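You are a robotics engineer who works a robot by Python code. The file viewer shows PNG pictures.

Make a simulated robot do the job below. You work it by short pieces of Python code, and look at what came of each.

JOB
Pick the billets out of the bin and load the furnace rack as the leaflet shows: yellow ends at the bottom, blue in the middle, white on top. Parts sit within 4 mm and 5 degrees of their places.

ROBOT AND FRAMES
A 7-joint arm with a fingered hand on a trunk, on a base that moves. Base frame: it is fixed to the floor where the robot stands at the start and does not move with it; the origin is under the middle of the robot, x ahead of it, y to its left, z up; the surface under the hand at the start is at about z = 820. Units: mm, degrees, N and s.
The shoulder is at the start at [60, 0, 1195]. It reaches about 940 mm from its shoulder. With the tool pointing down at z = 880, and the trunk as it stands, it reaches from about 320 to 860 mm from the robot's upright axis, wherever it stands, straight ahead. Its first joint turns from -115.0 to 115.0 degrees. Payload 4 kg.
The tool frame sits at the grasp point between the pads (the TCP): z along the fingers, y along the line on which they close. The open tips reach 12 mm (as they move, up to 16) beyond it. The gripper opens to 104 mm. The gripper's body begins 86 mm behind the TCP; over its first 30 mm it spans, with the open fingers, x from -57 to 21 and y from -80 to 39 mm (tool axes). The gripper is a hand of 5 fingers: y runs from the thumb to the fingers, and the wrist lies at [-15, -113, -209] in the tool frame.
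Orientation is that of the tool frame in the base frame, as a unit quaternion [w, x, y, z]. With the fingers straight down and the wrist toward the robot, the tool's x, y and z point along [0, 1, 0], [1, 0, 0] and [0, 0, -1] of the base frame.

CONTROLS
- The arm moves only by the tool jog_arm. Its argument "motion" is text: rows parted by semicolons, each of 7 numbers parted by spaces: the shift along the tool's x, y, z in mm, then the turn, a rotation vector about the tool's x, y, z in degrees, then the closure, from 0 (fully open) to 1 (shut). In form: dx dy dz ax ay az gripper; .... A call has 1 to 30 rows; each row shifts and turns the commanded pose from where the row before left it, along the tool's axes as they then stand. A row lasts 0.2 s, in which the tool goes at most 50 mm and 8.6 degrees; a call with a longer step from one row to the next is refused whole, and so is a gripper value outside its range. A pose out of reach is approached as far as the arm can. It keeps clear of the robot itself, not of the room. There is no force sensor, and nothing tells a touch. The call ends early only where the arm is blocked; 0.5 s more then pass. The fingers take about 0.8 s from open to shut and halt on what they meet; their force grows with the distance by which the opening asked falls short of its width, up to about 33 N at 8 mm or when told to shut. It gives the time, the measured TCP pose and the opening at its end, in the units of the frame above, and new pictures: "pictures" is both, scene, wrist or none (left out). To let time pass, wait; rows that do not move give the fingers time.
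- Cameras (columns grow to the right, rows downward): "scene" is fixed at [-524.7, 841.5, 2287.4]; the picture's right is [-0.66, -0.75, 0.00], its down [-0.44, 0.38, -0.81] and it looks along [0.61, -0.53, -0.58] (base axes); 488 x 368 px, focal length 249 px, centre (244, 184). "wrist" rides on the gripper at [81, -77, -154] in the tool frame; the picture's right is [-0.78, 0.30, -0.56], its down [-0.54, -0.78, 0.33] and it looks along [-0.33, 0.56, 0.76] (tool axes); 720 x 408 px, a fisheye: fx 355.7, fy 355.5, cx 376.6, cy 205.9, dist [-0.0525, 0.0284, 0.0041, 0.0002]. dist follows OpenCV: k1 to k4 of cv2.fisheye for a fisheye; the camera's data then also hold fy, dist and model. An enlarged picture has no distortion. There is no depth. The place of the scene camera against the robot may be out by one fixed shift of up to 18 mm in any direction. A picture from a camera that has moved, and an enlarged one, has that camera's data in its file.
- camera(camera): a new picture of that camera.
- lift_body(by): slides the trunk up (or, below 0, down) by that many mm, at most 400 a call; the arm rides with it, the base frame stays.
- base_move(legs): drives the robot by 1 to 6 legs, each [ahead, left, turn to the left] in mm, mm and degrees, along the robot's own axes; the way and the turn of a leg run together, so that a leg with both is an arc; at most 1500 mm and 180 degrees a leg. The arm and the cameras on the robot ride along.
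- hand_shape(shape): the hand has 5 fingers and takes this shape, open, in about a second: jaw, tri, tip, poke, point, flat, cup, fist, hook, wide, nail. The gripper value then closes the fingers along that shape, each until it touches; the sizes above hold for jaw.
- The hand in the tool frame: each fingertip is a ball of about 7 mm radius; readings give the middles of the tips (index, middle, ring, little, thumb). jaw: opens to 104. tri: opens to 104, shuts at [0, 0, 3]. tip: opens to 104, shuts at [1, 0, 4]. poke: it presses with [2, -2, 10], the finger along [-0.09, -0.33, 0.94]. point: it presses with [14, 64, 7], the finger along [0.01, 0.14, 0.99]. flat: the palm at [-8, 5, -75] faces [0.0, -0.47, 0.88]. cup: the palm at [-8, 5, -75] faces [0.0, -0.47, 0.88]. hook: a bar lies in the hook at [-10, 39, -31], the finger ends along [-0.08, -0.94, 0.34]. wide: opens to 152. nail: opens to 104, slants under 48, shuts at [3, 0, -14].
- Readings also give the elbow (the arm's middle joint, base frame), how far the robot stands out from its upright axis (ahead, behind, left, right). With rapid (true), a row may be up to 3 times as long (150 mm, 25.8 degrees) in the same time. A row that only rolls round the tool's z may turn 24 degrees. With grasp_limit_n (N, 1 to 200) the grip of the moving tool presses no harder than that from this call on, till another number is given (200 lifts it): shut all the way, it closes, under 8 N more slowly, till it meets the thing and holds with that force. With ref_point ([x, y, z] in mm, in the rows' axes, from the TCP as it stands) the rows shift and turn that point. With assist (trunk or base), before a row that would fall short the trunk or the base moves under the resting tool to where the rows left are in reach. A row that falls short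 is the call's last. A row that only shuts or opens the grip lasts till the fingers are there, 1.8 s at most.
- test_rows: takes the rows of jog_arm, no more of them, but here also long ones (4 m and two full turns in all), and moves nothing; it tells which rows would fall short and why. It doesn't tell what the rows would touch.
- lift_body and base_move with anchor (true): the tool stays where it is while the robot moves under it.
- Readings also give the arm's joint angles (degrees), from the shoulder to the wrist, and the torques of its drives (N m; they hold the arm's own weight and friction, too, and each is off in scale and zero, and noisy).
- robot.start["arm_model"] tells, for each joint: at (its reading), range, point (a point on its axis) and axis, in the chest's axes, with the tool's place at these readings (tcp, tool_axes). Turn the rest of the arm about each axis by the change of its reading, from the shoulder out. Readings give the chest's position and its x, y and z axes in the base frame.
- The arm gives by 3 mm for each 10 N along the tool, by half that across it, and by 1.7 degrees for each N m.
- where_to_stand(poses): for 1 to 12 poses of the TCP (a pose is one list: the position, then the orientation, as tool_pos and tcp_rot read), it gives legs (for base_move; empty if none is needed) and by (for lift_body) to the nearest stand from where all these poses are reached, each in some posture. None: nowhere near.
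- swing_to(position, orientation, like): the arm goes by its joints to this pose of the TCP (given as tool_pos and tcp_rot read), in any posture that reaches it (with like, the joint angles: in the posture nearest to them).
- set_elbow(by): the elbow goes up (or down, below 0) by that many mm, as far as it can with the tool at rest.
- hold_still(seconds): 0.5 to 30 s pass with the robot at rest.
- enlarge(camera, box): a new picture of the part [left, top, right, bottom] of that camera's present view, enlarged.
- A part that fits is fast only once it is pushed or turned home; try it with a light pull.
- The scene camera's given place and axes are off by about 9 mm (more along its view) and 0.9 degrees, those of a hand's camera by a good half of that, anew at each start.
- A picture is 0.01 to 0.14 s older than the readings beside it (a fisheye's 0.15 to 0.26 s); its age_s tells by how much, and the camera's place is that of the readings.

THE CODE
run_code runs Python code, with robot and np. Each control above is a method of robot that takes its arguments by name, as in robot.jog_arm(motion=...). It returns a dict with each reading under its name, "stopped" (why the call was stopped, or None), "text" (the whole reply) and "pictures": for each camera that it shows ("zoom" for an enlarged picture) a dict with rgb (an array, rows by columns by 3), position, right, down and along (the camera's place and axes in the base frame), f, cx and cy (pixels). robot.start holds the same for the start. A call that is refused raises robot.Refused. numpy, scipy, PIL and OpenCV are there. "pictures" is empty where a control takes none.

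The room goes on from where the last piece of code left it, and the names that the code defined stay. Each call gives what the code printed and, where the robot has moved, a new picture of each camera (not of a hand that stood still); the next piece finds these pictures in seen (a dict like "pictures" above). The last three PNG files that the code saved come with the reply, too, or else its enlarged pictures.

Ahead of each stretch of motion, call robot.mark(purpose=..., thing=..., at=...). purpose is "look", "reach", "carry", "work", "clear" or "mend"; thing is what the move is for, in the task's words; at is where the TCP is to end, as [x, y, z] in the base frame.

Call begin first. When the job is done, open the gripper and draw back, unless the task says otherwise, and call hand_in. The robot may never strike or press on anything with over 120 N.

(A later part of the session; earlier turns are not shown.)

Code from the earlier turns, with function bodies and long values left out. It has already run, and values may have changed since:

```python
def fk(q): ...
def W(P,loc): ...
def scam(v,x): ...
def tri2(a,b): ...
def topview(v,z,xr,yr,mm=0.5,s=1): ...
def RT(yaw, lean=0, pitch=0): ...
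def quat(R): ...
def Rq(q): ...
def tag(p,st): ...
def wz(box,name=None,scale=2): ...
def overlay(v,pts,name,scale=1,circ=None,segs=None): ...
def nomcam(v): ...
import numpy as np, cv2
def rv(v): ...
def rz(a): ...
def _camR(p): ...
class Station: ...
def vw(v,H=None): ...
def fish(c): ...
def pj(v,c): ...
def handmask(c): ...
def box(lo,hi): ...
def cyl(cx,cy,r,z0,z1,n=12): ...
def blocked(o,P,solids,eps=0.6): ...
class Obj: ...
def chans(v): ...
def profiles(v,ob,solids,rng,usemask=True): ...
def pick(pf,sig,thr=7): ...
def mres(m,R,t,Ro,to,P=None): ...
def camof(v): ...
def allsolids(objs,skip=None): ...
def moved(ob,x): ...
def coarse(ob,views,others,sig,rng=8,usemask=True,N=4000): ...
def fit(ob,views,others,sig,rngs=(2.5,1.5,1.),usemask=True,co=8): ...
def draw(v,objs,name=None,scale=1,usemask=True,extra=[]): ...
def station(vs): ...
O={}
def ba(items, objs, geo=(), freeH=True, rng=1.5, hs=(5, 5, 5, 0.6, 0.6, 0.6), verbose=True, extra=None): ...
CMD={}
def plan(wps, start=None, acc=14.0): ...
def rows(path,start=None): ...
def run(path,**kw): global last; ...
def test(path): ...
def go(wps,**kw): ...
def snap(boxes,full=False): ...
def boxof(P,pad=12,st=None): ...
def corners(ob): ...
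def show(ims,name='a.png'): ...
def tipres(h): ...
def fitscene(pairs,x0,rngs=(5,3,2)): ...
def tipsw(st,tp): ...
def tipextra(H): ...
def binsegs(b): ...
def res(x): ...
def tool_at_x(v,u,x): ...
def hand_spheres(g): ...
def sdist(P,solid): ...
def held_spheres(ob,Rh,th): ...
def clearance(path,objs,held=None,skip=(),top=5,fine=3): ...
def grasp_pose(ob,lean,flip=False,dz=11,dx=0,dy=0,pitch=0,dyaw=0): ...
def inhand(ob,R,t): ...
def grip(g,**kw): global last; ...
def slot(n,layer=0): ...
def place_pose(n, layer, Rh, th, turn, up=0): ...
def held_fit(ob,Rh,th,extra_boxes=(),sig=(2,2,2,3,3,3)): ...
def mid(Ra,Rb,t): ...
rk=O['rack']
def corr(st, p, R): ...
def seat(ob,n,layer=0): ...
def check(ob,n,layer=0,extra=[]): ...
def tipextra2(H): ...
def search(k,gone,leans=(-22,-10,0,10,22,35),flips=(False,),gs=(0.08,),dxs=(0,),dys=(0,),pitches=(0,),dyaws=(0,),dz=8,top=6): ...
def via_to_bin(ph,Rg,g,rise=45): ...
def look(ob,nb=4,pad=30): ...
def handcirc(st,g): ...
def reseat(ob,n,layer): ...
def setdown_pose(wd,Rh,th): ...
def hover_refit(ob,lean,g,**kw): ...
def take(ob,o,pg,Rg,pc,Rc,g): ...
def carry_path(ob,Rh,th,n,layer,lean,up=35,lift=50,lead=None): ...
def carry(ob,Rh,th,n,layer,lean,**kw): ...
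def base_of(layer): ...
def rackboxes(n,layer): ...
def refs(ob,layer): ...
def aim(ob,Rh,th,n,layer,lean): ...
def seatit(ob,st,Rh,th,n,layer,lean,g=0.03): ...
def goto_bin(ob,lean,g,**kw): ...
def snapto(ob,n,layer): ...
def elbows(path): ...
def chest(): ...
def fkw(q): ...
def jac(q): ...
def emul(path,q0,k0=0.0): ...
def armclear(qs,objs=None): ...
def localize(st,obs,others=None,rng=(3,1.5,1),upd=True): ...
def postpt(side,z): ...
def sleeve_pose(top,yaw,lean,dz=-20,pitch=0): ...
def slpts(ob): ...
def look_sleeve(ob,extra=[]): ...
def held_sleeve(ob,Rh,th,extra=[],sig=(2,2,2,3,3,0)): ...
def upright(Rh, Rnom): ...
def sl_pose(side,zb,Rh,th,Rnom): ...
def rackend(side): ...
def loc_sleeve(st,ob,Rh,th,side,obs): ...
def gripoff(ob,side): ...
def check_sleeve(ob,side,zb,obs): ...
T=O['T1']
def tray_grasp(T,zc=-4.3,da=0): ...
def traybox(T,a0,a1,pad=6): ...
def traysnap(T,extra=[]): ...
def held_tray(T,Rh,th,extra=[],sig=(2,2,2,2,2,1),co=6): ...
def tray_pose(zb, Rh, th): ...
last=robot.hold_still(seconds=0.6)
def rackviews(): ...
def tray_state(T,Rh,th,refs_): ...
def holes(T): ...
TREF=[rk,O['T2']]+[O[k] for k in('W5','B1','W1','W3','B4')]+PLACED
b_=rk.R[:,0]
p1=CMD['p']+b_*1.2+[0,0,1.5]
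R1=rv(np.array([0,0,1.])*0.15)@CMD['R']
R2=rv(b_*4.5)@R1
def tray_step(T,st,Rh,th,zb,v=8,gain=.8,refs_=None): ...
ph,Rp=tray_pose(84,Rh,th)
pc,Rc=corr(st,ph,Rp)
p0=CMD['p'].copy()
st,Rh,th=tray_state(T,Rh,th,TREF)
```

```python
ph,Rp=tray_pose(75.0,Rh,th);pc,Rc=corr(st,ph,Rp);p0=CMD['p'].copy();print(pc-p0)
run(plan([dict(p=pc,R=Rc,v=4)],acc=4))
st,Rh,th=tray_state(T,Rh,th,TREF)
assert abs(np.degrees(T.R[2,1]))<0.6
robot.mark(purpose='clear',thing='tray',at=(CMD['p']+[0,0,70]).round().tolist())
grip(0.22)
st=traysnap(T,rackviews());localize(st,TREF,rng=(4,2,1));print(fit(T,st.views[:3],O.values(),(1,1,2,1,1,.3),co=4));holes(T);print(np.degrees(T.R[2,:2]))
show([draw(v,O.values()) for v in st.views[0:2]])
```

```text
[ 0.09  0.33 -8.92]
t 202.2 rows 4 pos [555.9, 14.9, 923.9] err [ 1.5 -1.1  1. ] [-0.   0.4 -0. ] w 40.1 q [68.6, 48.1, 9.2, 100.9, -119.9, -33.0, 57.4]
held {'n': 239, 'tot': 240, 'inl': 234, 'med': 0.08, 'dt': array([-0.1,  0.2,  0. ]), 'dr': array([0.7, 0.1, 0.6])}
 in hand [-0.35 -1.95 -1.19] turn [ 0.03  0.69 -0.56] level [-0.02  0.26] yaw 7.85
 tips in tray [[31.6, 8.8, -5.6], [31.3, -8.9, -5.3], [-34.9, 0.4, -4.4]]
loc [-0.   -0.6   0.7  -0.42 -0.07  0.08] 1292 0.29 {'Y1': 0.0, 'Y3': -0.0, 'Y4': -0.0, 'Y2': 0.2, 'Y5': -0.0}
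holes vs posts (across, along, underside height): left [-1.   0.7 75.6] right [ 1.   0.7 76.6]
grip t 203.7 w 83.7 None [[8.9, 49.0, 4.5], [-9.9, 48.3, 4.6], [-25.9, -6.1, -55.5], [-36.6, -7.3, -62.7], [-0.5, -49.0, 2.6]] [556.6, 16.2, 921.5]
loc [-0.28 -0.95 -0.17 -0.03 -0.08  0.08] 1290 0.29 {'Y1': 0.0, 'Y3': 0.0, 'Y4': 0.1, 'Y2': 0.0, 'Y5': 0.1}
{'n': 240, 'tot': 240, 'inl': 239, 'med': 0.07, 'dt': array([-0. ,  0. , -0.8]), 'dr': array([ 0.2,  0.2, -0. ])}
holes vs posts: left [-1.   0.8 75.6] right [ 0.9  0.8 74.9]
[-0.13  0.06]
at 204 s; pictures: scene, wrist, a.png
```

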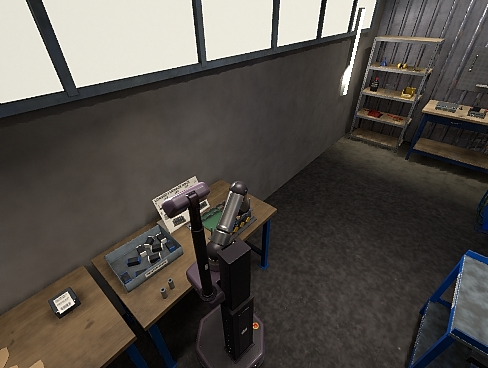

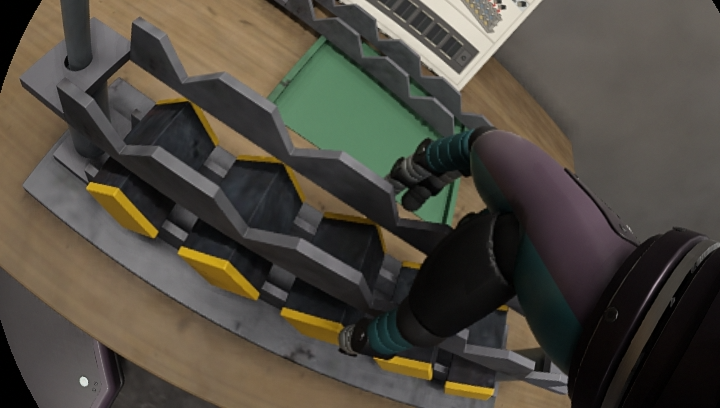

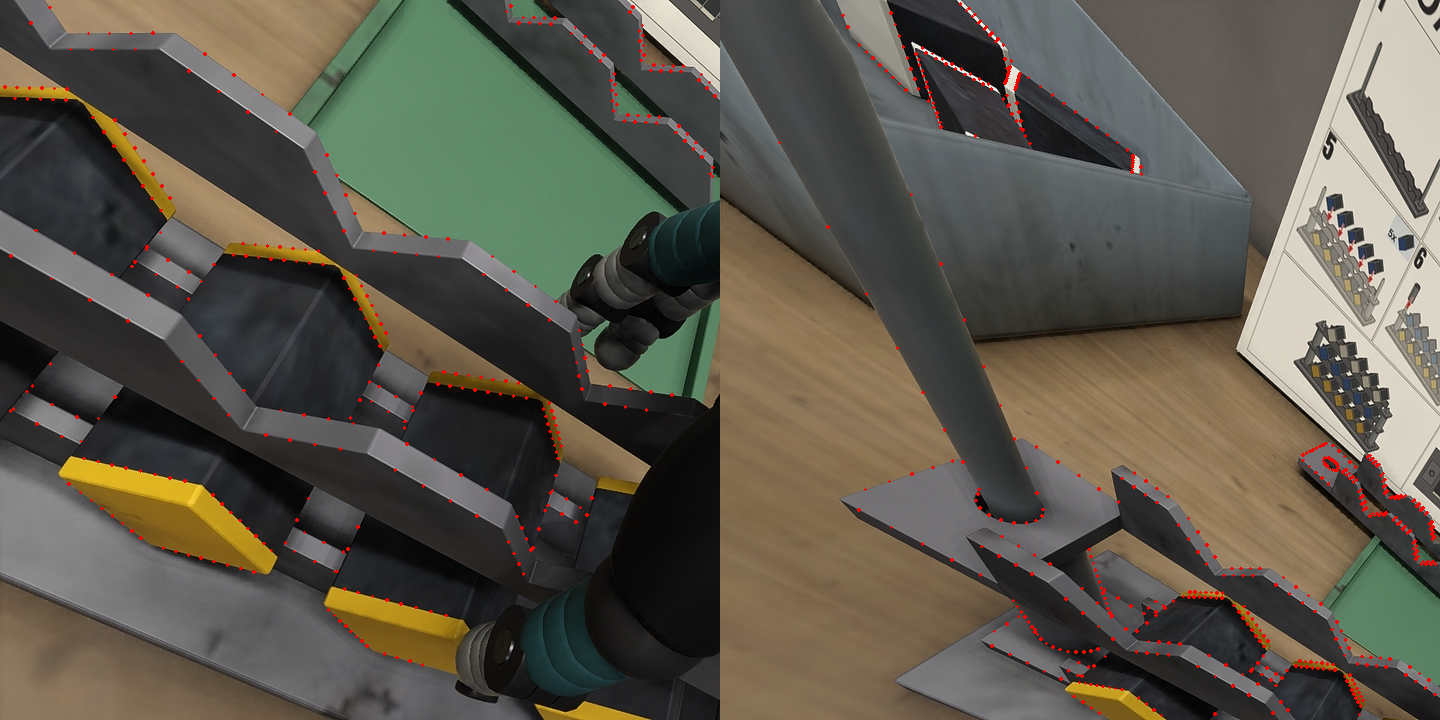

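```python
T.R=rz(T.yaw());T.t[2]=rk.t[2]+85.2
for k in('Sa','Sd'): O[k].R=np.eye(3)
for k,gone,kw in (('B1',[],{}),('B5',[],{}),('B2',[],{}),('B3',['B2'],{}),('B4',['B2','B3'],dict(dxs=(0,-4,-7),leans=(-25,-18,-10),dyaws=(0,-8))),('B4',['B2','B3'],dict(flips=(True,),leans=(10,20,30,40),dxs=(0,4,7),dyaws=(0,-8)))):
    kw.setdefault('leans',(-22,-15,0,10,22,30));search(k,gone,gs=(0.08,),top=6,**kw)
```

```text
B1
   (22.1, ('table', 'middle'), 3.4, 'index', {'ln': 0, 'fl': False, 'g': 0.08, 'dx': 0, 'dy': 0, 'pi': 0, 'dw': 0})
   (21.5, ('table', 'index'), 2.6, 'index', {'ln': 10, 'fl': False, 'g': 0.08, 'dx': 0, 'dy': 0, 'pi': 0, 'dw': 0})
   (19.7, ('table', 'index'), 1.8, 'index', {'ln': 22, 'fl': False, 'g': 0.08, 'dx': 0, 'dy': 0, 'pi': 0, 'dw': 0})
   (19.2, ('W1', 'thumb'), 3.4, 'thumb', {'ln': -15, 'fl': False, 'g': 0.08, 'dx': 0, 'dy': 0, 'pi': 0, 'dw': 0})
   (18.6, ('table', 'index'), 0.6, 'index', {'ln': 30, 'fl': False, 'g': 0.08, 'dx': 0, 'dy': 0, 'pi': 0, 'dw': 0})
   (16.2, ('W1', 'thumb'), 3.2, 'thumb', {'ln': -22, 'fl': False, 'g': 0.08, 'dx': 0, 'dy': 0, 'pi': 0, 'dw': 0})
B5
   (4.7, ('W4', 'middle'), 1.8, 'index', {'ln': 22, 'fl': False, 'g': 0.08, 'dx': 0, 'dy': 0, 'pi': 0, 'dw': 0})
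   (4.6, ('W4', 'middle'), 0.6, 'index', {'ln': 30, 'fl': False, 'g': 0.08, 'dx': 0, 'dy': 0, 'pi': 0, 'dw': 0})
   (-7.5, ('bin', 'little'), 2.6, 'index', {'ln': 10, 'fl': False, 'g': 0.08, 'dx': 0, 'dy': 0, 'pi': 0, 'dw': 0})
   (-9.5, ('bin', 'little'), 3.4, 'index', {'ln': 0, 'fl': False, 'g': 0.08, 'dx': 0, 'dy': 0, 'pi': 0, 'dw': 0})
   (-10.2, ('bin', 'ring'), 3.4, 'thumb', {'ln': -15, 'fl': False, 'g': 0.08, 'dx': 0, 'dy': 0, 'pi': 0, 'dw': 0})
   (-11.6, ('bin', 'middle'), 3.2, 'thumb', {'ln': -22, 'fl': False, 'g': 0.08, 'dx': 0, 'dy': 0, 'pi': 0, 'dw': 0})
B2
   (14.9, ('bin', 'index'), 3.4, 'index', {'ln': 0, 'fl': False, 'g': 0.08, 'dx': 0, 'dy': 0, 'pi': 0, 'dw': 0})
   (14.1, ('B3', 'little'), 3.4, 'thumb', {'ln': -15, 'fl': False, 'g': 0.08, 'dx': 0, 'dy': 0, 'pi': 0, 'dw': 0})
   (7.2, ('B3', 'little'), 3.2, 'thumb', {'ln': -22, 'fl': False, 'g': 0.08, 'dx': 0, 'dy': 0, 'pi': 0, 'dw': 0})
   (3.8, ('bin', 'index'), 2.6, 'index', {'ln': 10, 'fl': False, 'g': 0.08, 'dx': 0, 'dy': 0, 'pi': 0, 'dw': 0})
   (-10.5, ('bin', 'index'), 1.8, 'index', {'ln': 22, 'fl': False, 'g': 0.08, 'dx': 0, 'dy': 0, 'pi': 0, 'dw': 0})
   (-14.8, ('bin', 'thumb'), 0.6, 'index', {'ln': 30, 'fl': False, 'g': 0.08, 'dx': 0, 'dy': 0, 'pi': 0, 'dw': 0})
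B3
   (1.9, ('B4', 'thumb'), 2.6, 'index', {'ln': 10, 'fl': False, 'g': 0.08, 'dx': 0, 'dy': 0, 'pi': 0, 'dw': 0})
   (1.8, ('B4', 'thumb'), 3.4, 'index', {'ln': 0, 'fl': False, 'g': 0.08, 'dx': 0, 'dy': 0, 'pi': 0, 'dw': 0})
   (0.9, ('B4', 'thumb'), 3.4, 'thumb', {'ln': -15, 'fl': False, 'g': 0.08, 'dx': 0, 'dy': 0, 'pi': 0, 'dw': 0})
   (0.1, ('B4', 'thumb'), 3.2, 'thumb', {'ln': -22, 'fl': False, 'g': 0.08, 'dx': 0, 'dy': 0, 'pi': 0, 'dw': 0})
   (-7.2, ('bin', 'thumb'), 1.8, 'index', {'ln': 22, 'fl': False, 'g': 0.08, 'dx': 0, 'dy': 0, 'pi': 0, 'dw': 0})
   (-14.6, ('bin', 'thumb'), 0.6, 'index', {'ln': 30, 'fl': False, 'g': 0.08, 'dx': 0, 'dy': 0, 'pi': 0, 'dw': 0})
B4
   (16.3, ('W5', 'thumb'), 3.4, 'thumb', {'ln': -10, 'fl': False, 'g': 0.08, 'dx': -4, 'dy': 0, 'pi': 0, 'dw': -8})
   (15.1, ('bin', 'index'), 3.4, 'thumb', {'ln': -10, 'fl': False, 'g': 0.08, 'dx': 0, 'dy': 0, 'pi': 0, 'dw': -8})
   (13.5, ('W5', 'thumb'), 3.4, 'thumb', {'ln': -10, 'fl': False, 'g': 0.08, 'dx': -7, 'dy': 0, 'pi': 0, 'dw': -8})
   (10.9, ('W5', 'little'), 3.5, 'thumb', {'ln': -18, 'fl': False, 'g': 0.08, 'dx': 0, 'dy': 0, 'pi': 0, 'dw': -8})
   (10.3, ('W5', 'little'), 3.5, 'thumb', {'ln': -18, 'fl': False, 'g': 0.08, 'dx': -4, 'dy': 0, 'pi': 0, 'dw': -8})
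   (10.2, ('W5', 'little'), 3.5, 'thumb', {'ln': -18, 'fl': False, 'g': 0.08, 'dx': -7, 'dy': 0, 'pi': 0, 'dw': -8})
B4
   (5.7, ('bin', 'little'), 2.0, 'thumb', {'ln': 20, 'fl': True, 'g': 0.08, 'dx': 4, 'dy': 0, 'pi': 0, 'dw': -8})
   (5.1, ('W5', 'index'), 1.3, 'thumb', {'ln': 30, 'fl': True, 'g': 0.08, 'dx': 0, 'dy': 0, 'pi': 0, 'dw': -8})
   (3.4, ('W5', 'index'), 2.0, 'thumb', {'ln': 20, 'fl': True, 'g': 0.08, 'dx': 7, 'dy': 0, 'pi': 0, 'dw': -8})
   (2.9, ('bin', 'little'), 2.0, 'index', {'ln': 20, 'fl': True, 'g': 0.08, 'dx': 0, 'dy': 0, 'pi': 0, 'dw': 0})
   (2.1, ('W5', 'index'), 1.3, 'thumb', {'ln': 30, 'fl': True, 'g': 0.08, 'dx': 4, 'dy': 0, 'pi': 0, 'dw': -8})
   (1.8, ('bin', 'little'), 2.0, 'thumb', {'ln': 20, 'fl': True, 'g': 0.08, 'dx': 0, 'dy': 0, 'pi': 0, 'dw': -8})
at 204 s; pictures: none, as the robot has not moved
```

```python
ob=O['B5'];g1=0.08
st,o,pg,Rg,pc,Rc,objs=goto_bin(ob,26,g1,dz=8)
show([draw(v,objs.values()) for v in st.views]);
```

```text
path [(15.7, 'bin', 'middle', 15), (27.7, 'T1', 'index', 0), (43.8, 'B5', 'index', 15), (44.4, 'W4', 'index', 15), (48.6, 'rack', 'thumb', 7)]
every row is in reach
t 209.4 rows 19 pos [731.5, 461.3, 919.5] err [-1.4  1.2  0.3] [ 0.5 -0.   0.5] w 96.6 q [-65.7, 69.2, -57.4, 104.8, -114.8, -11.0, 153.0]
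B5 {'n': 108, 'tot': 118, 'inl': 108, 'med': 0.08, 'dt': array([-0.1, -0.2, -0.8]), 'dr': array([ 0., -0., -0.])}
   W3 [-0.1 -0.3 -0.6] 0.1 116;   W4 [ 0.4 -0.6 -1.2] -0.0 77;
 clear [(1.2, 'B5', 'index', 1), (5.3, 'W4', 'middle', 1), (8.6, 'W3', 'index', 1), (10.8, 'bin', 'little', 1), (18.3, 'table', 'index', 1)]
at 209 s; pictures: scene, wrist, a.png
```

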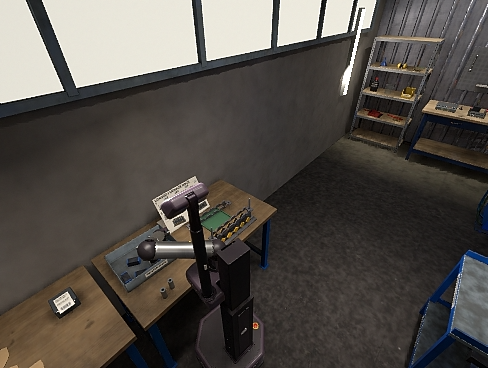

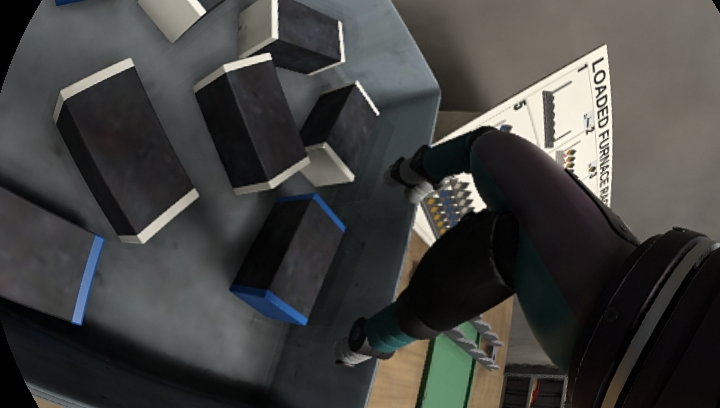

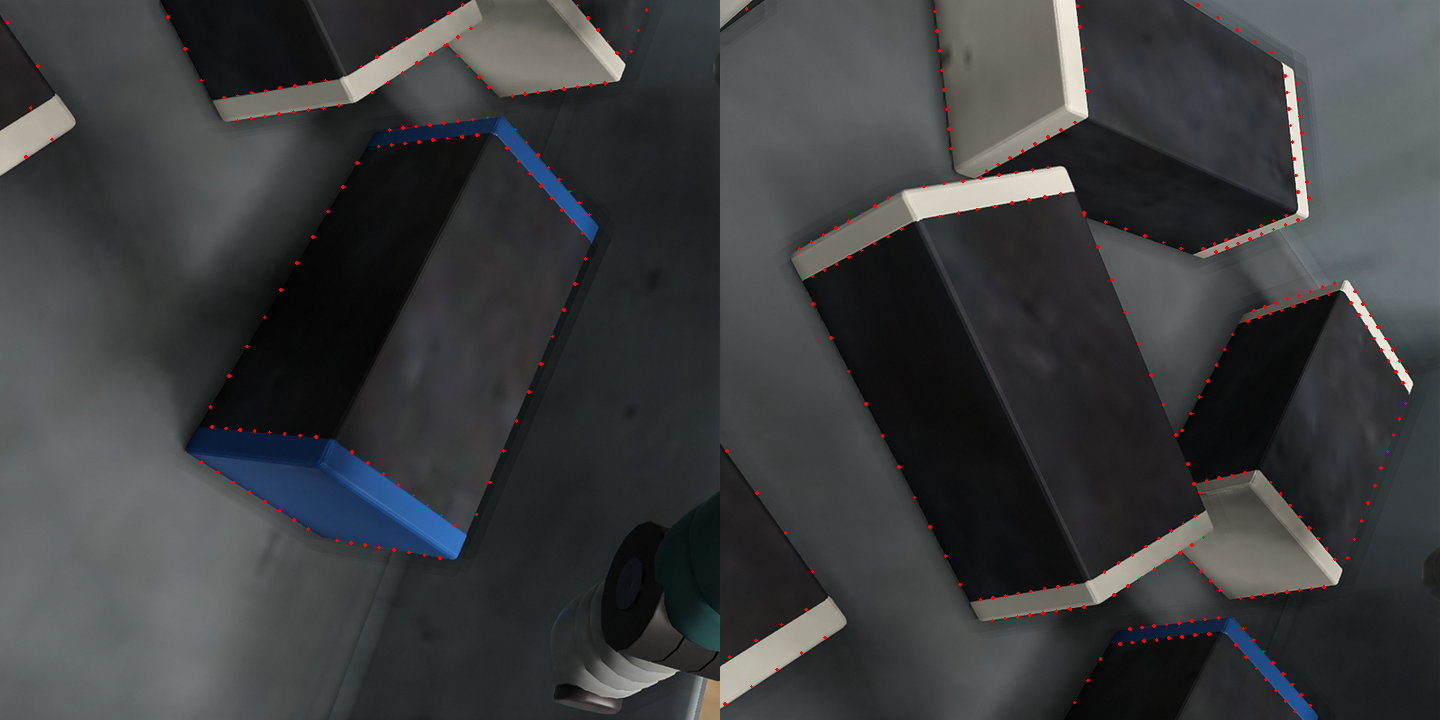

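```python
pg,Rg=grasp_pose(o,26,dz=8,dy=1.0);pc,Rc=corr(st,pg,Rg)
print(test(plan([dict(p=pc,R=Rc)])).split('\n')[0])
st,Rh,th=take(ob,o,pg,Rg,pc,Rc,g1)
carry(ob,Rh,th,0,1,-19,lift=75,lead=[0,5,0])
st,Rh,th=aim(ob,Rh,th,0,1,-19)
show([draw(v,O.values()) for v in st.views[:2]]);
```

```text
every row is in reach
t 211.3 rows 7 pos [735.1, 459.7, 853.6] err [ 0.9  0.7 -0.2] [0.2 0.1 0.5] w 96.6 q [-62.8, 77.6, -51.8, 100.4, -105.1, -6.6, 149.2]
grip t 213.0 w 79.3 None [[9.6, 40.7, 4.3], [-8.9, 40.6, 3.6], [-24.7, -7.3, -55.7], [-35.5, -7.6, -62.4], [0.0, -50.2, 4.1]] [734.7, 459.8, 854.0]
held {'n': 51, 'tot': 53, 'inl': 50, 'med': 0.01, 'dt': array([-1.2, -0.2,  0.7]), 'dr': array([ 0. , -0.1,  0. ])}
 in hand [ 2.94 -2.19  9.65] turn [-0.09  0.05  0.03]
path [(17.5, 'bin', 'held', 0), (22.3, 'rack', 'held', 9), (24.8, 'T1', 'held', 12), (28.3, 'rack', 'thumb', 8), (37.2, 'T1', 'middle', 12)]
seat [(11.4, 'T1', 'middle', 1), (50.3, 'Sa', 'index', 1), (52.5, 'Y1', 'middle', 1), (57.9, 'rack', 'index', 0), (76.4, 'Y3', 'middle', 1)]
every row is in reach
t 217.9 rows 18 pos [541.5, 150.4, 996.2] err [ 2.9 -0.5  0.3] [0.3 0.2 0.3] w 77.7 q [18.2, 45.9, -48.8, 114.1, -98.0, -75.6, 64.0]
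held {'n': 49, 'tot': 51, 'inl': 49, 'med': 0.09, 'dt': array([ 0.9, -0. , -0.8]), 'dr': array([-1.5,  0.9,  0.7])}
 in hand [ 2.52 -1.28 10.36] turn [ 1.27 -1.34 -0.26]
loc [-0.32 -1.55 -0.29  0.04 -0.01 -0.03] 274 0.09 {'Y1': -0.1, 'Y3': -0.1}
seat B5 across/along/up [ 3.1 -2.7 33. ] roll -0.9 yaw 1.0 pitch -1.3
at 218 s; pictures: scene, wrist, a.png
```

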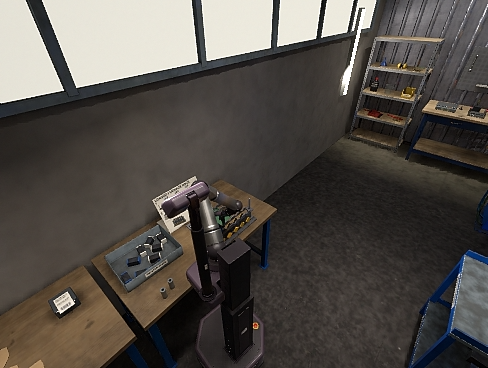

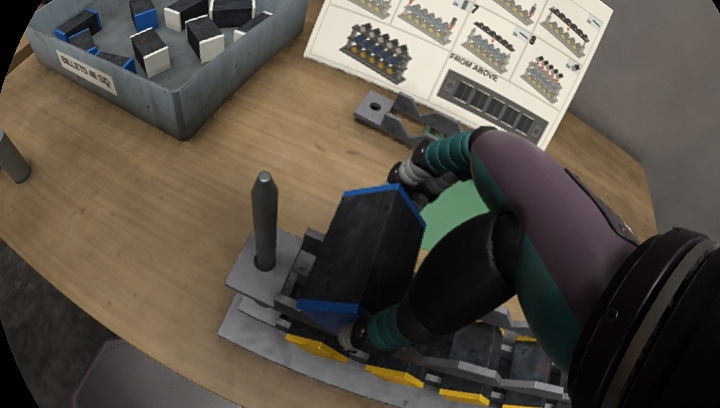

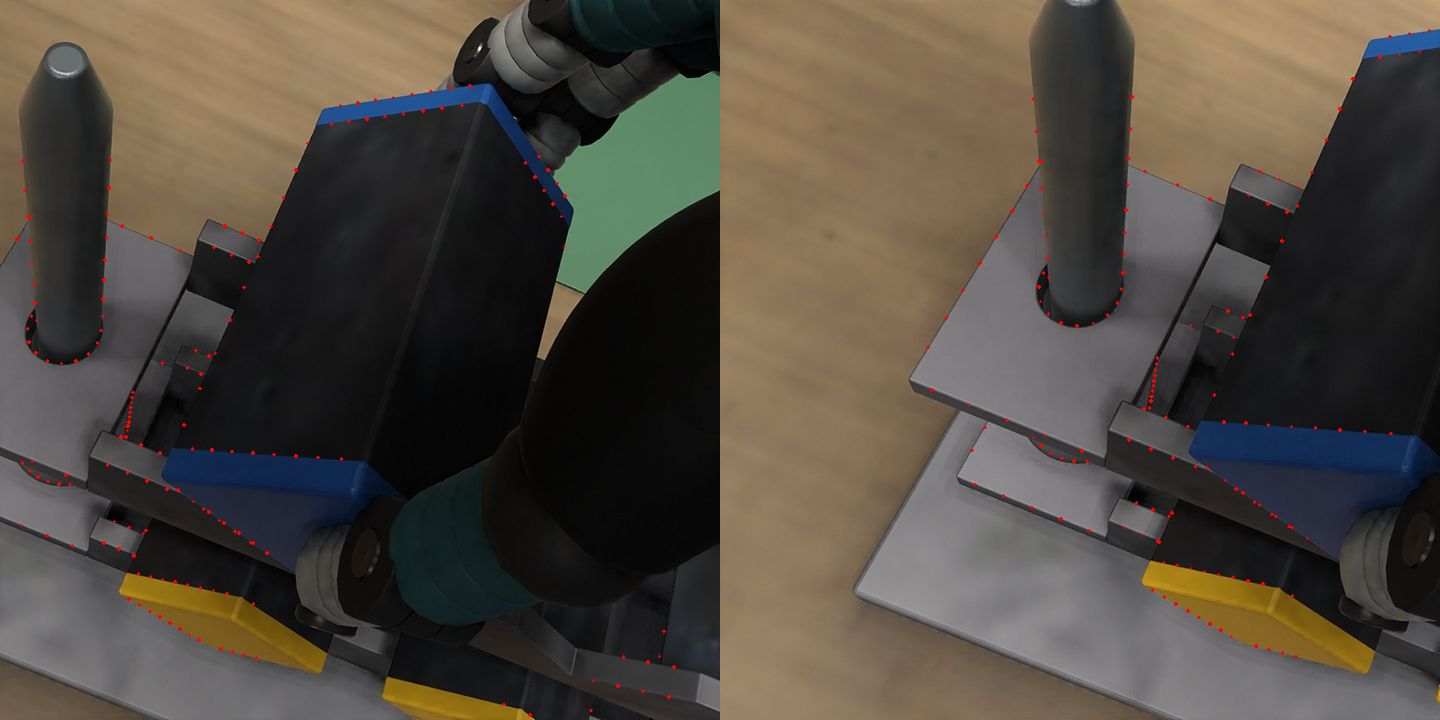

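```python
def slot(n,layer=0):
    b=base_of(layer);c=b.R@np.array([0,(2-n)*72.,28.3])+b.t
    off=(rk.R.T@(c-rk.t))[0];return c-b.R[:,0]*off*0.5,b.R
s_=seatit(ob,st,Rh,th,0,1,-19);im1=draw(s_.views[0],O.values())
assert np.abs(seat(ob,0,1)).max()<2.5;snapto(ob,0,1)
ob=O['B1'];g1=0.04
st,o,pg,Rg,pc,Rc,objs=goto_bin(ob,22,g1,dz=8)
show([im1,draw(st.views[0],objs.values())]);
```

```text
lean -20.3
t 219.8 rows 5 pos [539.0, 152.7, 964.3] err [ 3.7 -0.3  1.4] [0.4 0.5 0.2] w 77.7 q [21.2, 50.4, -45.4, 114.5, -93.5, -75.5, 59.5]
grip t 222.1 w 97.2 None [[8.3, 54.9, 3.7], [-8.2, 57.5, 4.1], [-24.5, -6.6, -54.8], [-35.1, -8.1, -62.4], [-0.5, -58.0, 2.7]] [537.4, 153.8, 963.8]
loc [-0.34  0.37 -1.47  0.05  0.02 -0.02] 298 0.1 {'Y1': -0.0, 'Y3': 0.1, 'Y4': -0.0}
{'n': 86, 'tot': 94, 'inl': 86, 'med': 0.09, 'dt': array([-0.1, -0.1, -0.3]), 'dr': array([0.3, 0.2, 0.2])}
seat B5 across/along/up [-0.1 -0.1 -0.3] roll 0.4 yaw 0.2 pitch -0.2
seat B5 across/along/up [-0.1 -0.1 -0.3] roll 0.4 yaw 0.2 pitch -0.2
path [(30.9, 'B5', 'thumb', 0), (32.4, 'rack', 'thumb', 3), (44.9, 'B1', 'index', 17), (56.8, 'W1', 'thumb', 17), (59.3, 'W5', 'thumb', 16)]
every row is in reach
t 227.5 rows 21 pos [778.8, 713.2, 921.6] err [-1.   1.7  2.2] [0.4 0.3 0.2] w 96.7 q [-47.2, 58.8, -24.9, 84.8, -72.9, -20.3, 49.1]
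B1 {'n': 99, 'tot': 99, 'inl': 99, 'med': 0.1, 'dt': array([-0.1, -0.3, -0.4]), 'dr': array([-0., -0., -0.])}
   W1 [ 0.3 -0.  -0.7] 0.6 52;
 clear [(2.8, 'B1', 'index', 1), (19.4, 'table', 'index', 1), (27.4, 'W1', 'thumb', 1), (31.9, 'W5', 'thumb', 1), (40.6, 'bin', 'cam', 1)]
at 228 s; pictures: scene, wrist, a.png
```

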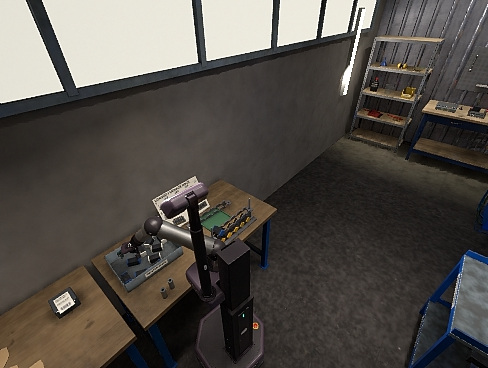

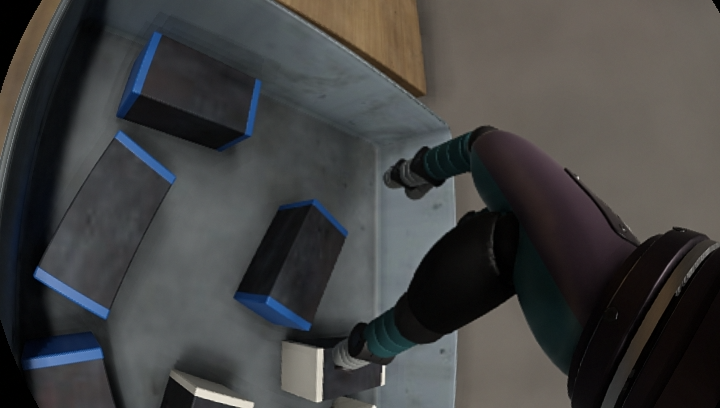

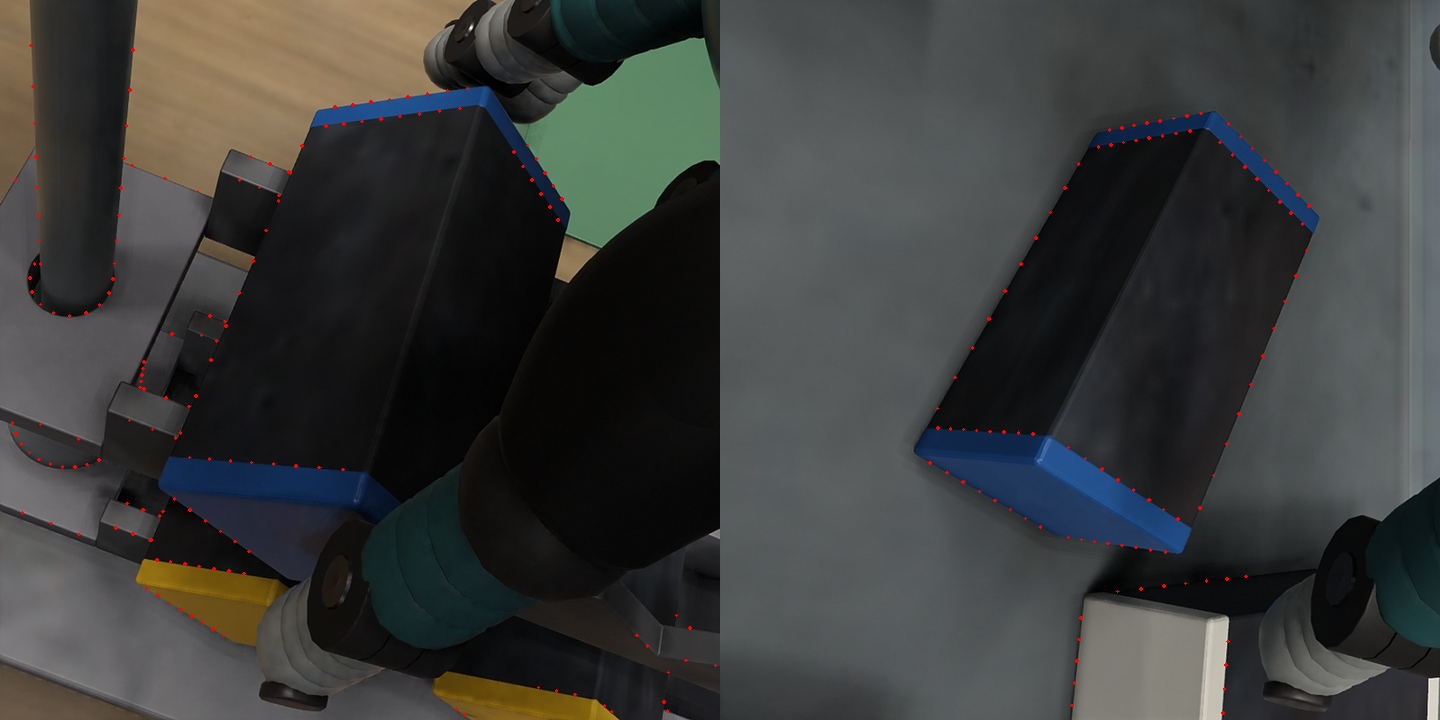

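```python
def load(ob,o,pg,Rg,pc,Rc,g1,n,layer,lean,**kw):
    st,Rh,th=take(ob,o,pg,Rg,pc,Rc,g1)
    assert 60<last['width']<84 and 6<th[2]<16 and abs(th[1])<5
    th0=th.copy();carry(ob,Rh,th,n,layer,lean,**kw)
    st,Rh,th=aim(ob,Rh,th,n,layer,lean);im0=draw(st.views[0],O.values());show([im0])
    assert np.linalg.norm(th-th0)<5.5 and np.abs(st.d[3:]).max()<0.35
    s_=seatit(ob,st,Rh,th,n,layer,lean,g=0.03 if abs(th[1])<2.2 else 0.0);im1=draw(s_.views[0],O.values());show([im0,im1])
    assert np.abs(seat(ob,n,layer)).max()<2.6;snapto(ob,n,layer);return im1
im1=load(ob,o,pg,Rg,pc,Rc,g1,1,1,-23)
ob=O['B2'];g1=0.05
st,o,pg,Rg,pc,Rc,objs=goto_bin(ob,-16,g1,dz=8)
show([im1,draw(st.views[0],objs.values())]);
```

```text
t 229.5 rows 7 pos [779.4, 713.0, 853.5] err [-0.8  3.2  0.6] [ 0.2 -0.1  0.4] w 96.7 q [-49.3, 68.6, -28.0, 82.0, -55.2, -23.2, 36.5]
grip t 230.8 w 81.0 None [[8.1, 49.5, 6.4], [-9.3, 43.2, 3.5], [-24.1, -7.3, -58.3], [-35.8, -7.7, -63.5], [0.1, -44.3, 2.9]] [778.5, 709.7, 854.0]
held {'n': 50, 'tot': 50, 'inl': 50, 'med': 0.08, 'dt': array([-0. ,  1. ,  0.7]), 'dr': array([ 0.1,  0.2, -0. ])}
 in hand [3.14 0.9  9.61] turn [ 0.03  0.19 -0.  ]
path [(24.8, 'T1', 'held', 18), (35.7, 'B5', 'held', 18), (36.3, 'T1', 'middle', 18), (47.4, 'rack', 'held', 12), (48.7, 'rack', 'thumb', 12)]
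seat [(8.5, 'T1', 'middle', 1), (34.4, 'B5', 'index', 1), (51.4, 'Y3', 'middle', 1), (75.4, 'Y4', 'middle', 1), (86.5, 'rack', 'middle', 1)]
every row is in reach
t 237.0 rows 24 pos [549.6, 78.9, 994.0] err [ 3.8  0.4 -1.4] [0.2 0.1 0.3] w 77.9 q [29.4, 53.1, -45.5, 98.2, -101.3, -82.9, 70.5]
held {'n': 47, 'tot': 49, 'inl': 47, 'med': 0.09, 'dt': array([ 1.5, -1.3, -2.4]), 'dr': array([-5.1, -1.1, -0.3])}
 in hand [ 0.78  2.21 11.19] turn [-0.39 -5.18  0.11]
loc [-0.44 -1.67  0.97  0.11  0.    0.02] 376 0.1 {'Y1': -0.0, 'Y3': -0.1, 'Y4': -0.1, 'B5': -0.2}
seat B1 across/along/up [ 4.8 -3.7 31.3] roll -4.8 yaw 0.1 pitch 0.3
lean -27.9
t 238.7 rows 6 pos [543.7, 80.9, 963.3] err [ 3.   0.2 -0.3] [-0.1  0.   0.4] w 76.2 q [32.5, 58.4, -42.9, 95.6, -100.6, -84.9, 70.6]
grip t 243.9 w 97.8 None [[8.5, 57.8, 3.1], [-9.9, 58.1, 4.6], [-24.9, -6.8, -55.6], [-36.5, -8.1, -61.7], [-1.2, -59.9, 1.4]] [543.9, 81.2, 963.4]
loc [-0.33 -1.21 -0.52  0.12  0.01  0.02] 375 0.1 {'Y1': -0.0, 'Y3': -0.0, 'Y4': -0.0, 'Y2': -0.0, 'B5': 0.1}
{'n': 93, 'tot': 98, 'inl': 93, 'med': 0.09, 'dt': array([-0.1, -0.3, -0.7]), 'dr': array([ 0.1, -0.1,  0.1])}
seat B1 across/along/up [-0.2 -0.3 -0.7] roll 0.1 yaw 0.1 pitch 0.1
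seat B1 across/along/up [-0.2 -0.3 -0.7] roll 0.1 yaw 0.1 pitch 0.1
path [(22.6, 'bin', 'index', 20), (33.7, 'B1', 'middle', 0), (38.9, 'rack', 'thumb', 6), (44.7, 'B2', 'middle', 20), (61.2, 'T1', 'middle', 0)]
every row is in reach
t 250.0 rows 24 pos [679.6, 798.1, 920.9] err [-0.8  1.7  1.6] [ 0.4 -0.1  0.6] w 97.5 q [-63.7, 56.5, -25.5, 91.8, -41.5, -1.4, 100.3]
B2 {'n': 40, 'tot': 46, 'inl': 39, 'med': 0.14, 'dt': array([ 1.2, -2.1,  0.1]), 'dr': array([ 0. , -0. ,  0.3])}
   B3 [ 1.4 -1.9 -0.8] 0.2 39;
 clear [(4.3, 'B2', 'thumb', 1), (13.8, 'B3', 'little', 1), (19.6, 'table', 'middle', 1), (23.2, 'bin', 'thumb', 1), (91.7, 'B4', 'little', 1)]
at 250 s; pictures: scene, wrist, a.png
```

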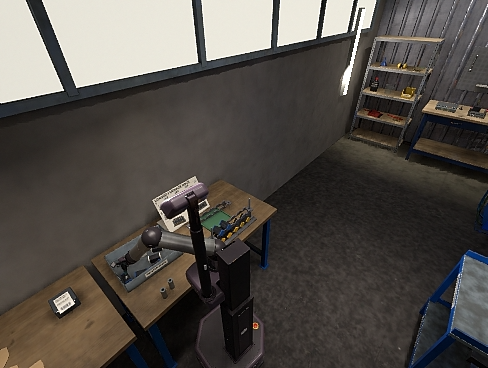

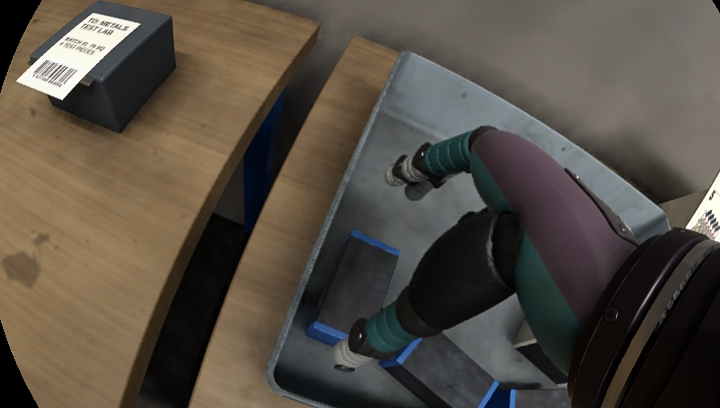

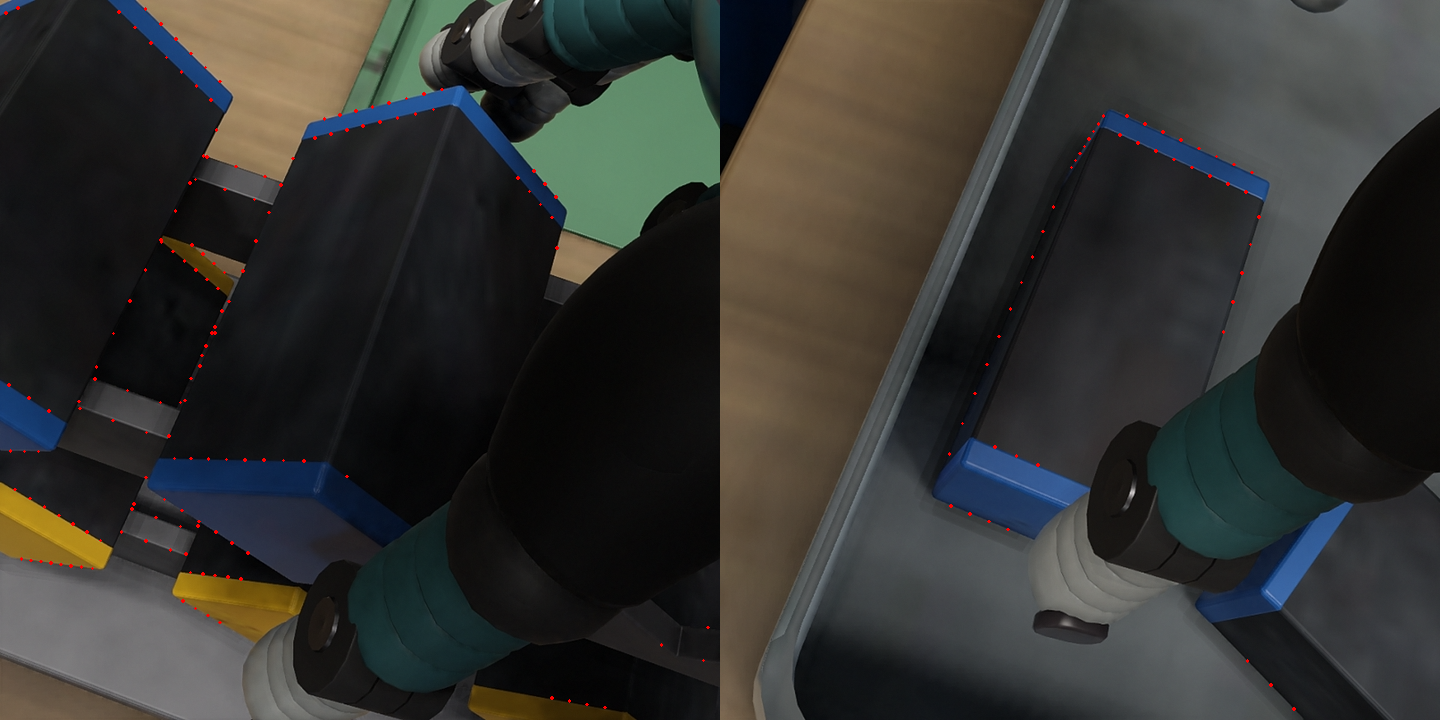

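```python
im1=load(ob,o,pg,Rg,pc,Rc,g1,2,1,29,lift=70,lead=[3,-5,0])
search('B3',[],leans=(-15,-8),gs=(0.09,0.11),dxs=(0,3,5),dys=(0,1),top=8)
ob=O['B3'];g1=0.10
st,o,pg,Rg,pc,Rc,objs=goto_bin(ob,-12,g1,dz=9,dx=3,dy=0.3)
show([im1,draw(st.views[0],objs.values())]);
```

```text
t 251.9 rows 7 pos [680.6, 793.7, 855.7] err [-1.1  1.4  2.3] [0.  0.1 0.6] w 97.5 q [-67.4, 67.7, -31.2, 88.6, -35.0, -7.0, 101.8]
grip t 254.0 w 78.8 None [[8.1, 41.6, 4.3], [-9.0, 42.4, 3.5], [-24.5, -7.1, -62.2], [-36.0, -8.3, -68.4], [0.7, -46.6, 4.4]] [679.8, 794.3, 855.0]
held {'n': 37, 'tot': 39, 'inl': 35, 'med': 0.05, 'dt': array([-0.5,  1.8,  0.2]), 'dr': array([ 0.6, -0. , -0.1])}
 in hand [-0.38 -0.42 10.97] turn [-0.08  0.55  0.13]
path [(22.1, 'rack', 'thumb', 14), (24.8, 'T1', 'held', 20), (27.0, 'B1', 'held', 17), (30.5, 'rack', 'held', 14), (32.4, 'B5', 'held', 15)]
seat [(8.9, 'T1', 'index', 1), (20.7, 'B1', 'index', 1), (53.4, 'Y4', 'index', 1), (70.8, 'rack', 'cam', 3), (73.9, 'B5', 'cam', 1)]
every row is in reach
t 260.5 rows 26 pos [558.0, 17.9, 994.2] err [ 2.9 -1.7 -2.9] [0.3 0.4 0.3] w 78.9 q [9.2, 47.5, -55.2, 120.8, -60.2, -53.2, 16.7]
held {'n': 42, 'tot': 42, 'inl': 42, 'med': 0.01, 'dt': array([ 0. ,  0.2, -1.9]), 'dr': array([ 1.5,  0.6, -0.7])}
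 in hand [ 0.68 -0.36 12.53] turn [0.64 1.56 0.43]
loc [ 0.34 -1.06 -0.14  0.04 -0.06  0.03] 470 0.1 {'Y3': -0.0, 'Y4': 0.0, 'Y2': -0.2, 'B5': -0.3, 'B1': -0.2}
seat B2 across/along/up [ 3.2 -3.3 29. ] roll 2.0 yaw -0.3 pitch -0.6
lean 31.1
t 262.0 rows 5 pos [554.2, 22.1, 967.1] err [ 2.9 -0.7 -0.8] [ 0.3 -0.   0.4] w 78.9 q [10.5, 52.3, -52.5, 122.6, -51.1, -56.9, 8.7]
grip t 263.5 w 98.7 None [[8.7, 57.4, 3.4], [-8.5, 58.4, 4.4], [-25.1, -5.9, -55.4], [-35.8, -7.4, -63.2], [-1.3, -57.8, 1.5]] [554.3, 22.5, 967.0]
loc [ 0.17 -0.57 -0.6  -0.06  0.    0.18] 382 0.09 {'Y1': 0.0, 'Y3': -0.0, 'Y4': 0.0, 'Y2': 0.1, 'Y5': 0.1, 'B5': -0.1, 'B1': 0.0}
{'n': 71, 'tot': 78, 'inl': 71, 'med': 0.06, 'dt': array([-0.4,  0. , -0.2]), 'dr': array([0.3, 0.1, 0.1])}
seat B2 across/along/up [-0.4  0.1 -0.2] roll 0.3 yaw 0.1 pitch -0.1
seat B2 across/along/up [-0.4  0.1 -0.2] roll 0.3 yaw 0.1 pitch -0.1
B3
   (6.2, ('B4', 'thumb'), 1.8, 'thumb', {'ln': -8, 'fl': False, 'g': 0.11, 'dx': 5, 'dy': 1, 'pi': 0, 'dw': 0})
   (5.6, ('B4', 'thumb'), 2.3, 'thumb', {'ln': -8, 'fl': False, 'g': 0.09, 'dx': 5, 'dy': 1, 'pi': 0, 'dw': 0})
   (5.4, ('B4', 'thumb'), 1.6, 'thumb', {'ln': -15, 'fl': False, 'g': 0.11, 'dx': 5, 'dy': 1, 'pi': 0, 'dw': 0})
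   (5.4, ('B4', 'thumb'), 2.5, 'index', {'ln': -8, 'fl': False, 'g': 0.11, 'dx': 5, 'dy': 0, 'pi': 0, 'dw': 0})
   (5.1, ('B4', 'thumb'), 1.8, 'thumb', {'ln': -8, 'fl': False, 'g': 0.11, 'dx': 3, 'dy': 1, 'pi': 0, 'dw': 0})
   (4.8, ('B4', 'thumb'), 2.2, 'thumb', {'ln': -15, 'fl': False, 'g': 0.09, 'dx': 5, 'dy': 1, 'pi': 0, 'dw': 0})
   (4.8, ('B4', 'thumb'), 3.3, 'thumb', {'ln': -8, 'fl': False, 'g': 0.09, 'dx': 5, 'dy': 0, 'pi': 0, 'dw': 0})
   (4.6, ('B4', 'thumb'), 2.5, 'thumb', {'ln': -15, 'fl': False, 'g': 0.11, 'dx': 5, 'dy': 0, 'pi': 0, 'dw': 0})
path [(16.0, 'bin', 'thumb', 19), (37.2, 'B2', 'thumb', 0), (42.3, 'rack', 'thumb', 7), (45.5, 'B3', 'middle', 19), (49.0, 'B4', 'thumb', 19)]
every row is in reach
t 269.4 rows 23 pos [645.6, 713.4, 919.8] err [ 0.3  2.3 -0.8] [0.3 0.2 0.3] w 96.9 q [-46.2, 56.1, -27.9, 93.2, -89.7, -51.3, 75.2]
B3 {'n': 50, 'tot': 52, 'inl': 49, 'med': 0.09, 'dt': array([ 0.3,  0.4, -0.6]), 'dr': array([-0. ,  0. ,  0.1])}
   B4 [0.3 0.6 0. ] -0.1 27;
 clear [(3.0, 'B3', 'thumb', 1), (3.6, 'B4', 'thumb', 1), (14.6, 'bin', 'thumb', 1), (20.7, 'table', 'middle', 1), (59.0, 'W5', 'little', 1)]
at 269 s; pictures: scene, wrist, a.png
```

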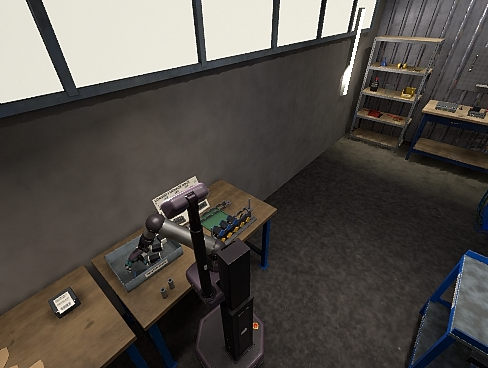

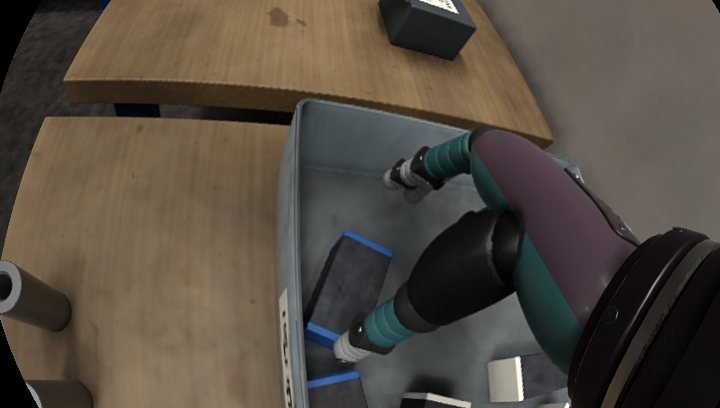

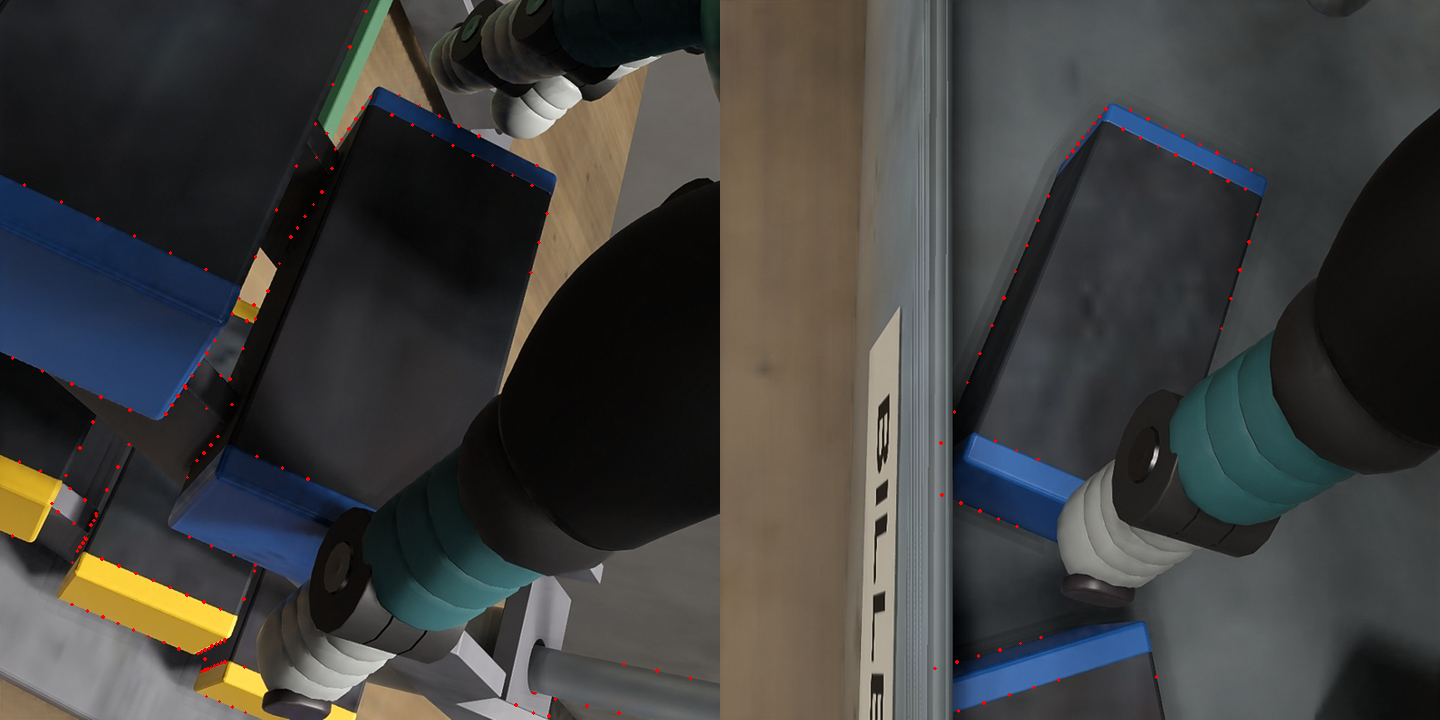

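```python
print(last['fingertips'])
tp=np.array(last['fingertips'])
for dy in (0.3,1,1.5,2):
    pg,Rg=grasp_pose(o,-12,dz=9,dx=3.5,dy=dy);P=tp[[0,1,4]]@Rg.T+pg
    print(dy,'own',(sdist(P,o.solids()[0])-7.5).round(1),'B4',(sdist(P,objs['B4'].solids()[0])-8.5).round(1))
```

```text
[[7.6, 53.7, 5.2], [-8.9, 54.3, 4.6], [-25.1, -5.9, -55.4], [-37.3, -8.9, -62.0], [0.5, -55.2, 2.8]]
0.3 own [6.3 6.9 7.2] B4 [103.   99.8   3.8]
1 own [7.  7.6 6.5] B4 [103.7 100.5   4.4]
1.5 own [7.5 8.1 6. ] B4 [104.2 101.    4.8]
2 own [8.  8.6 5.5] B4 [104.6 101.5   5.3]
at 269 s; pictures: none, as the robot has not moved
```

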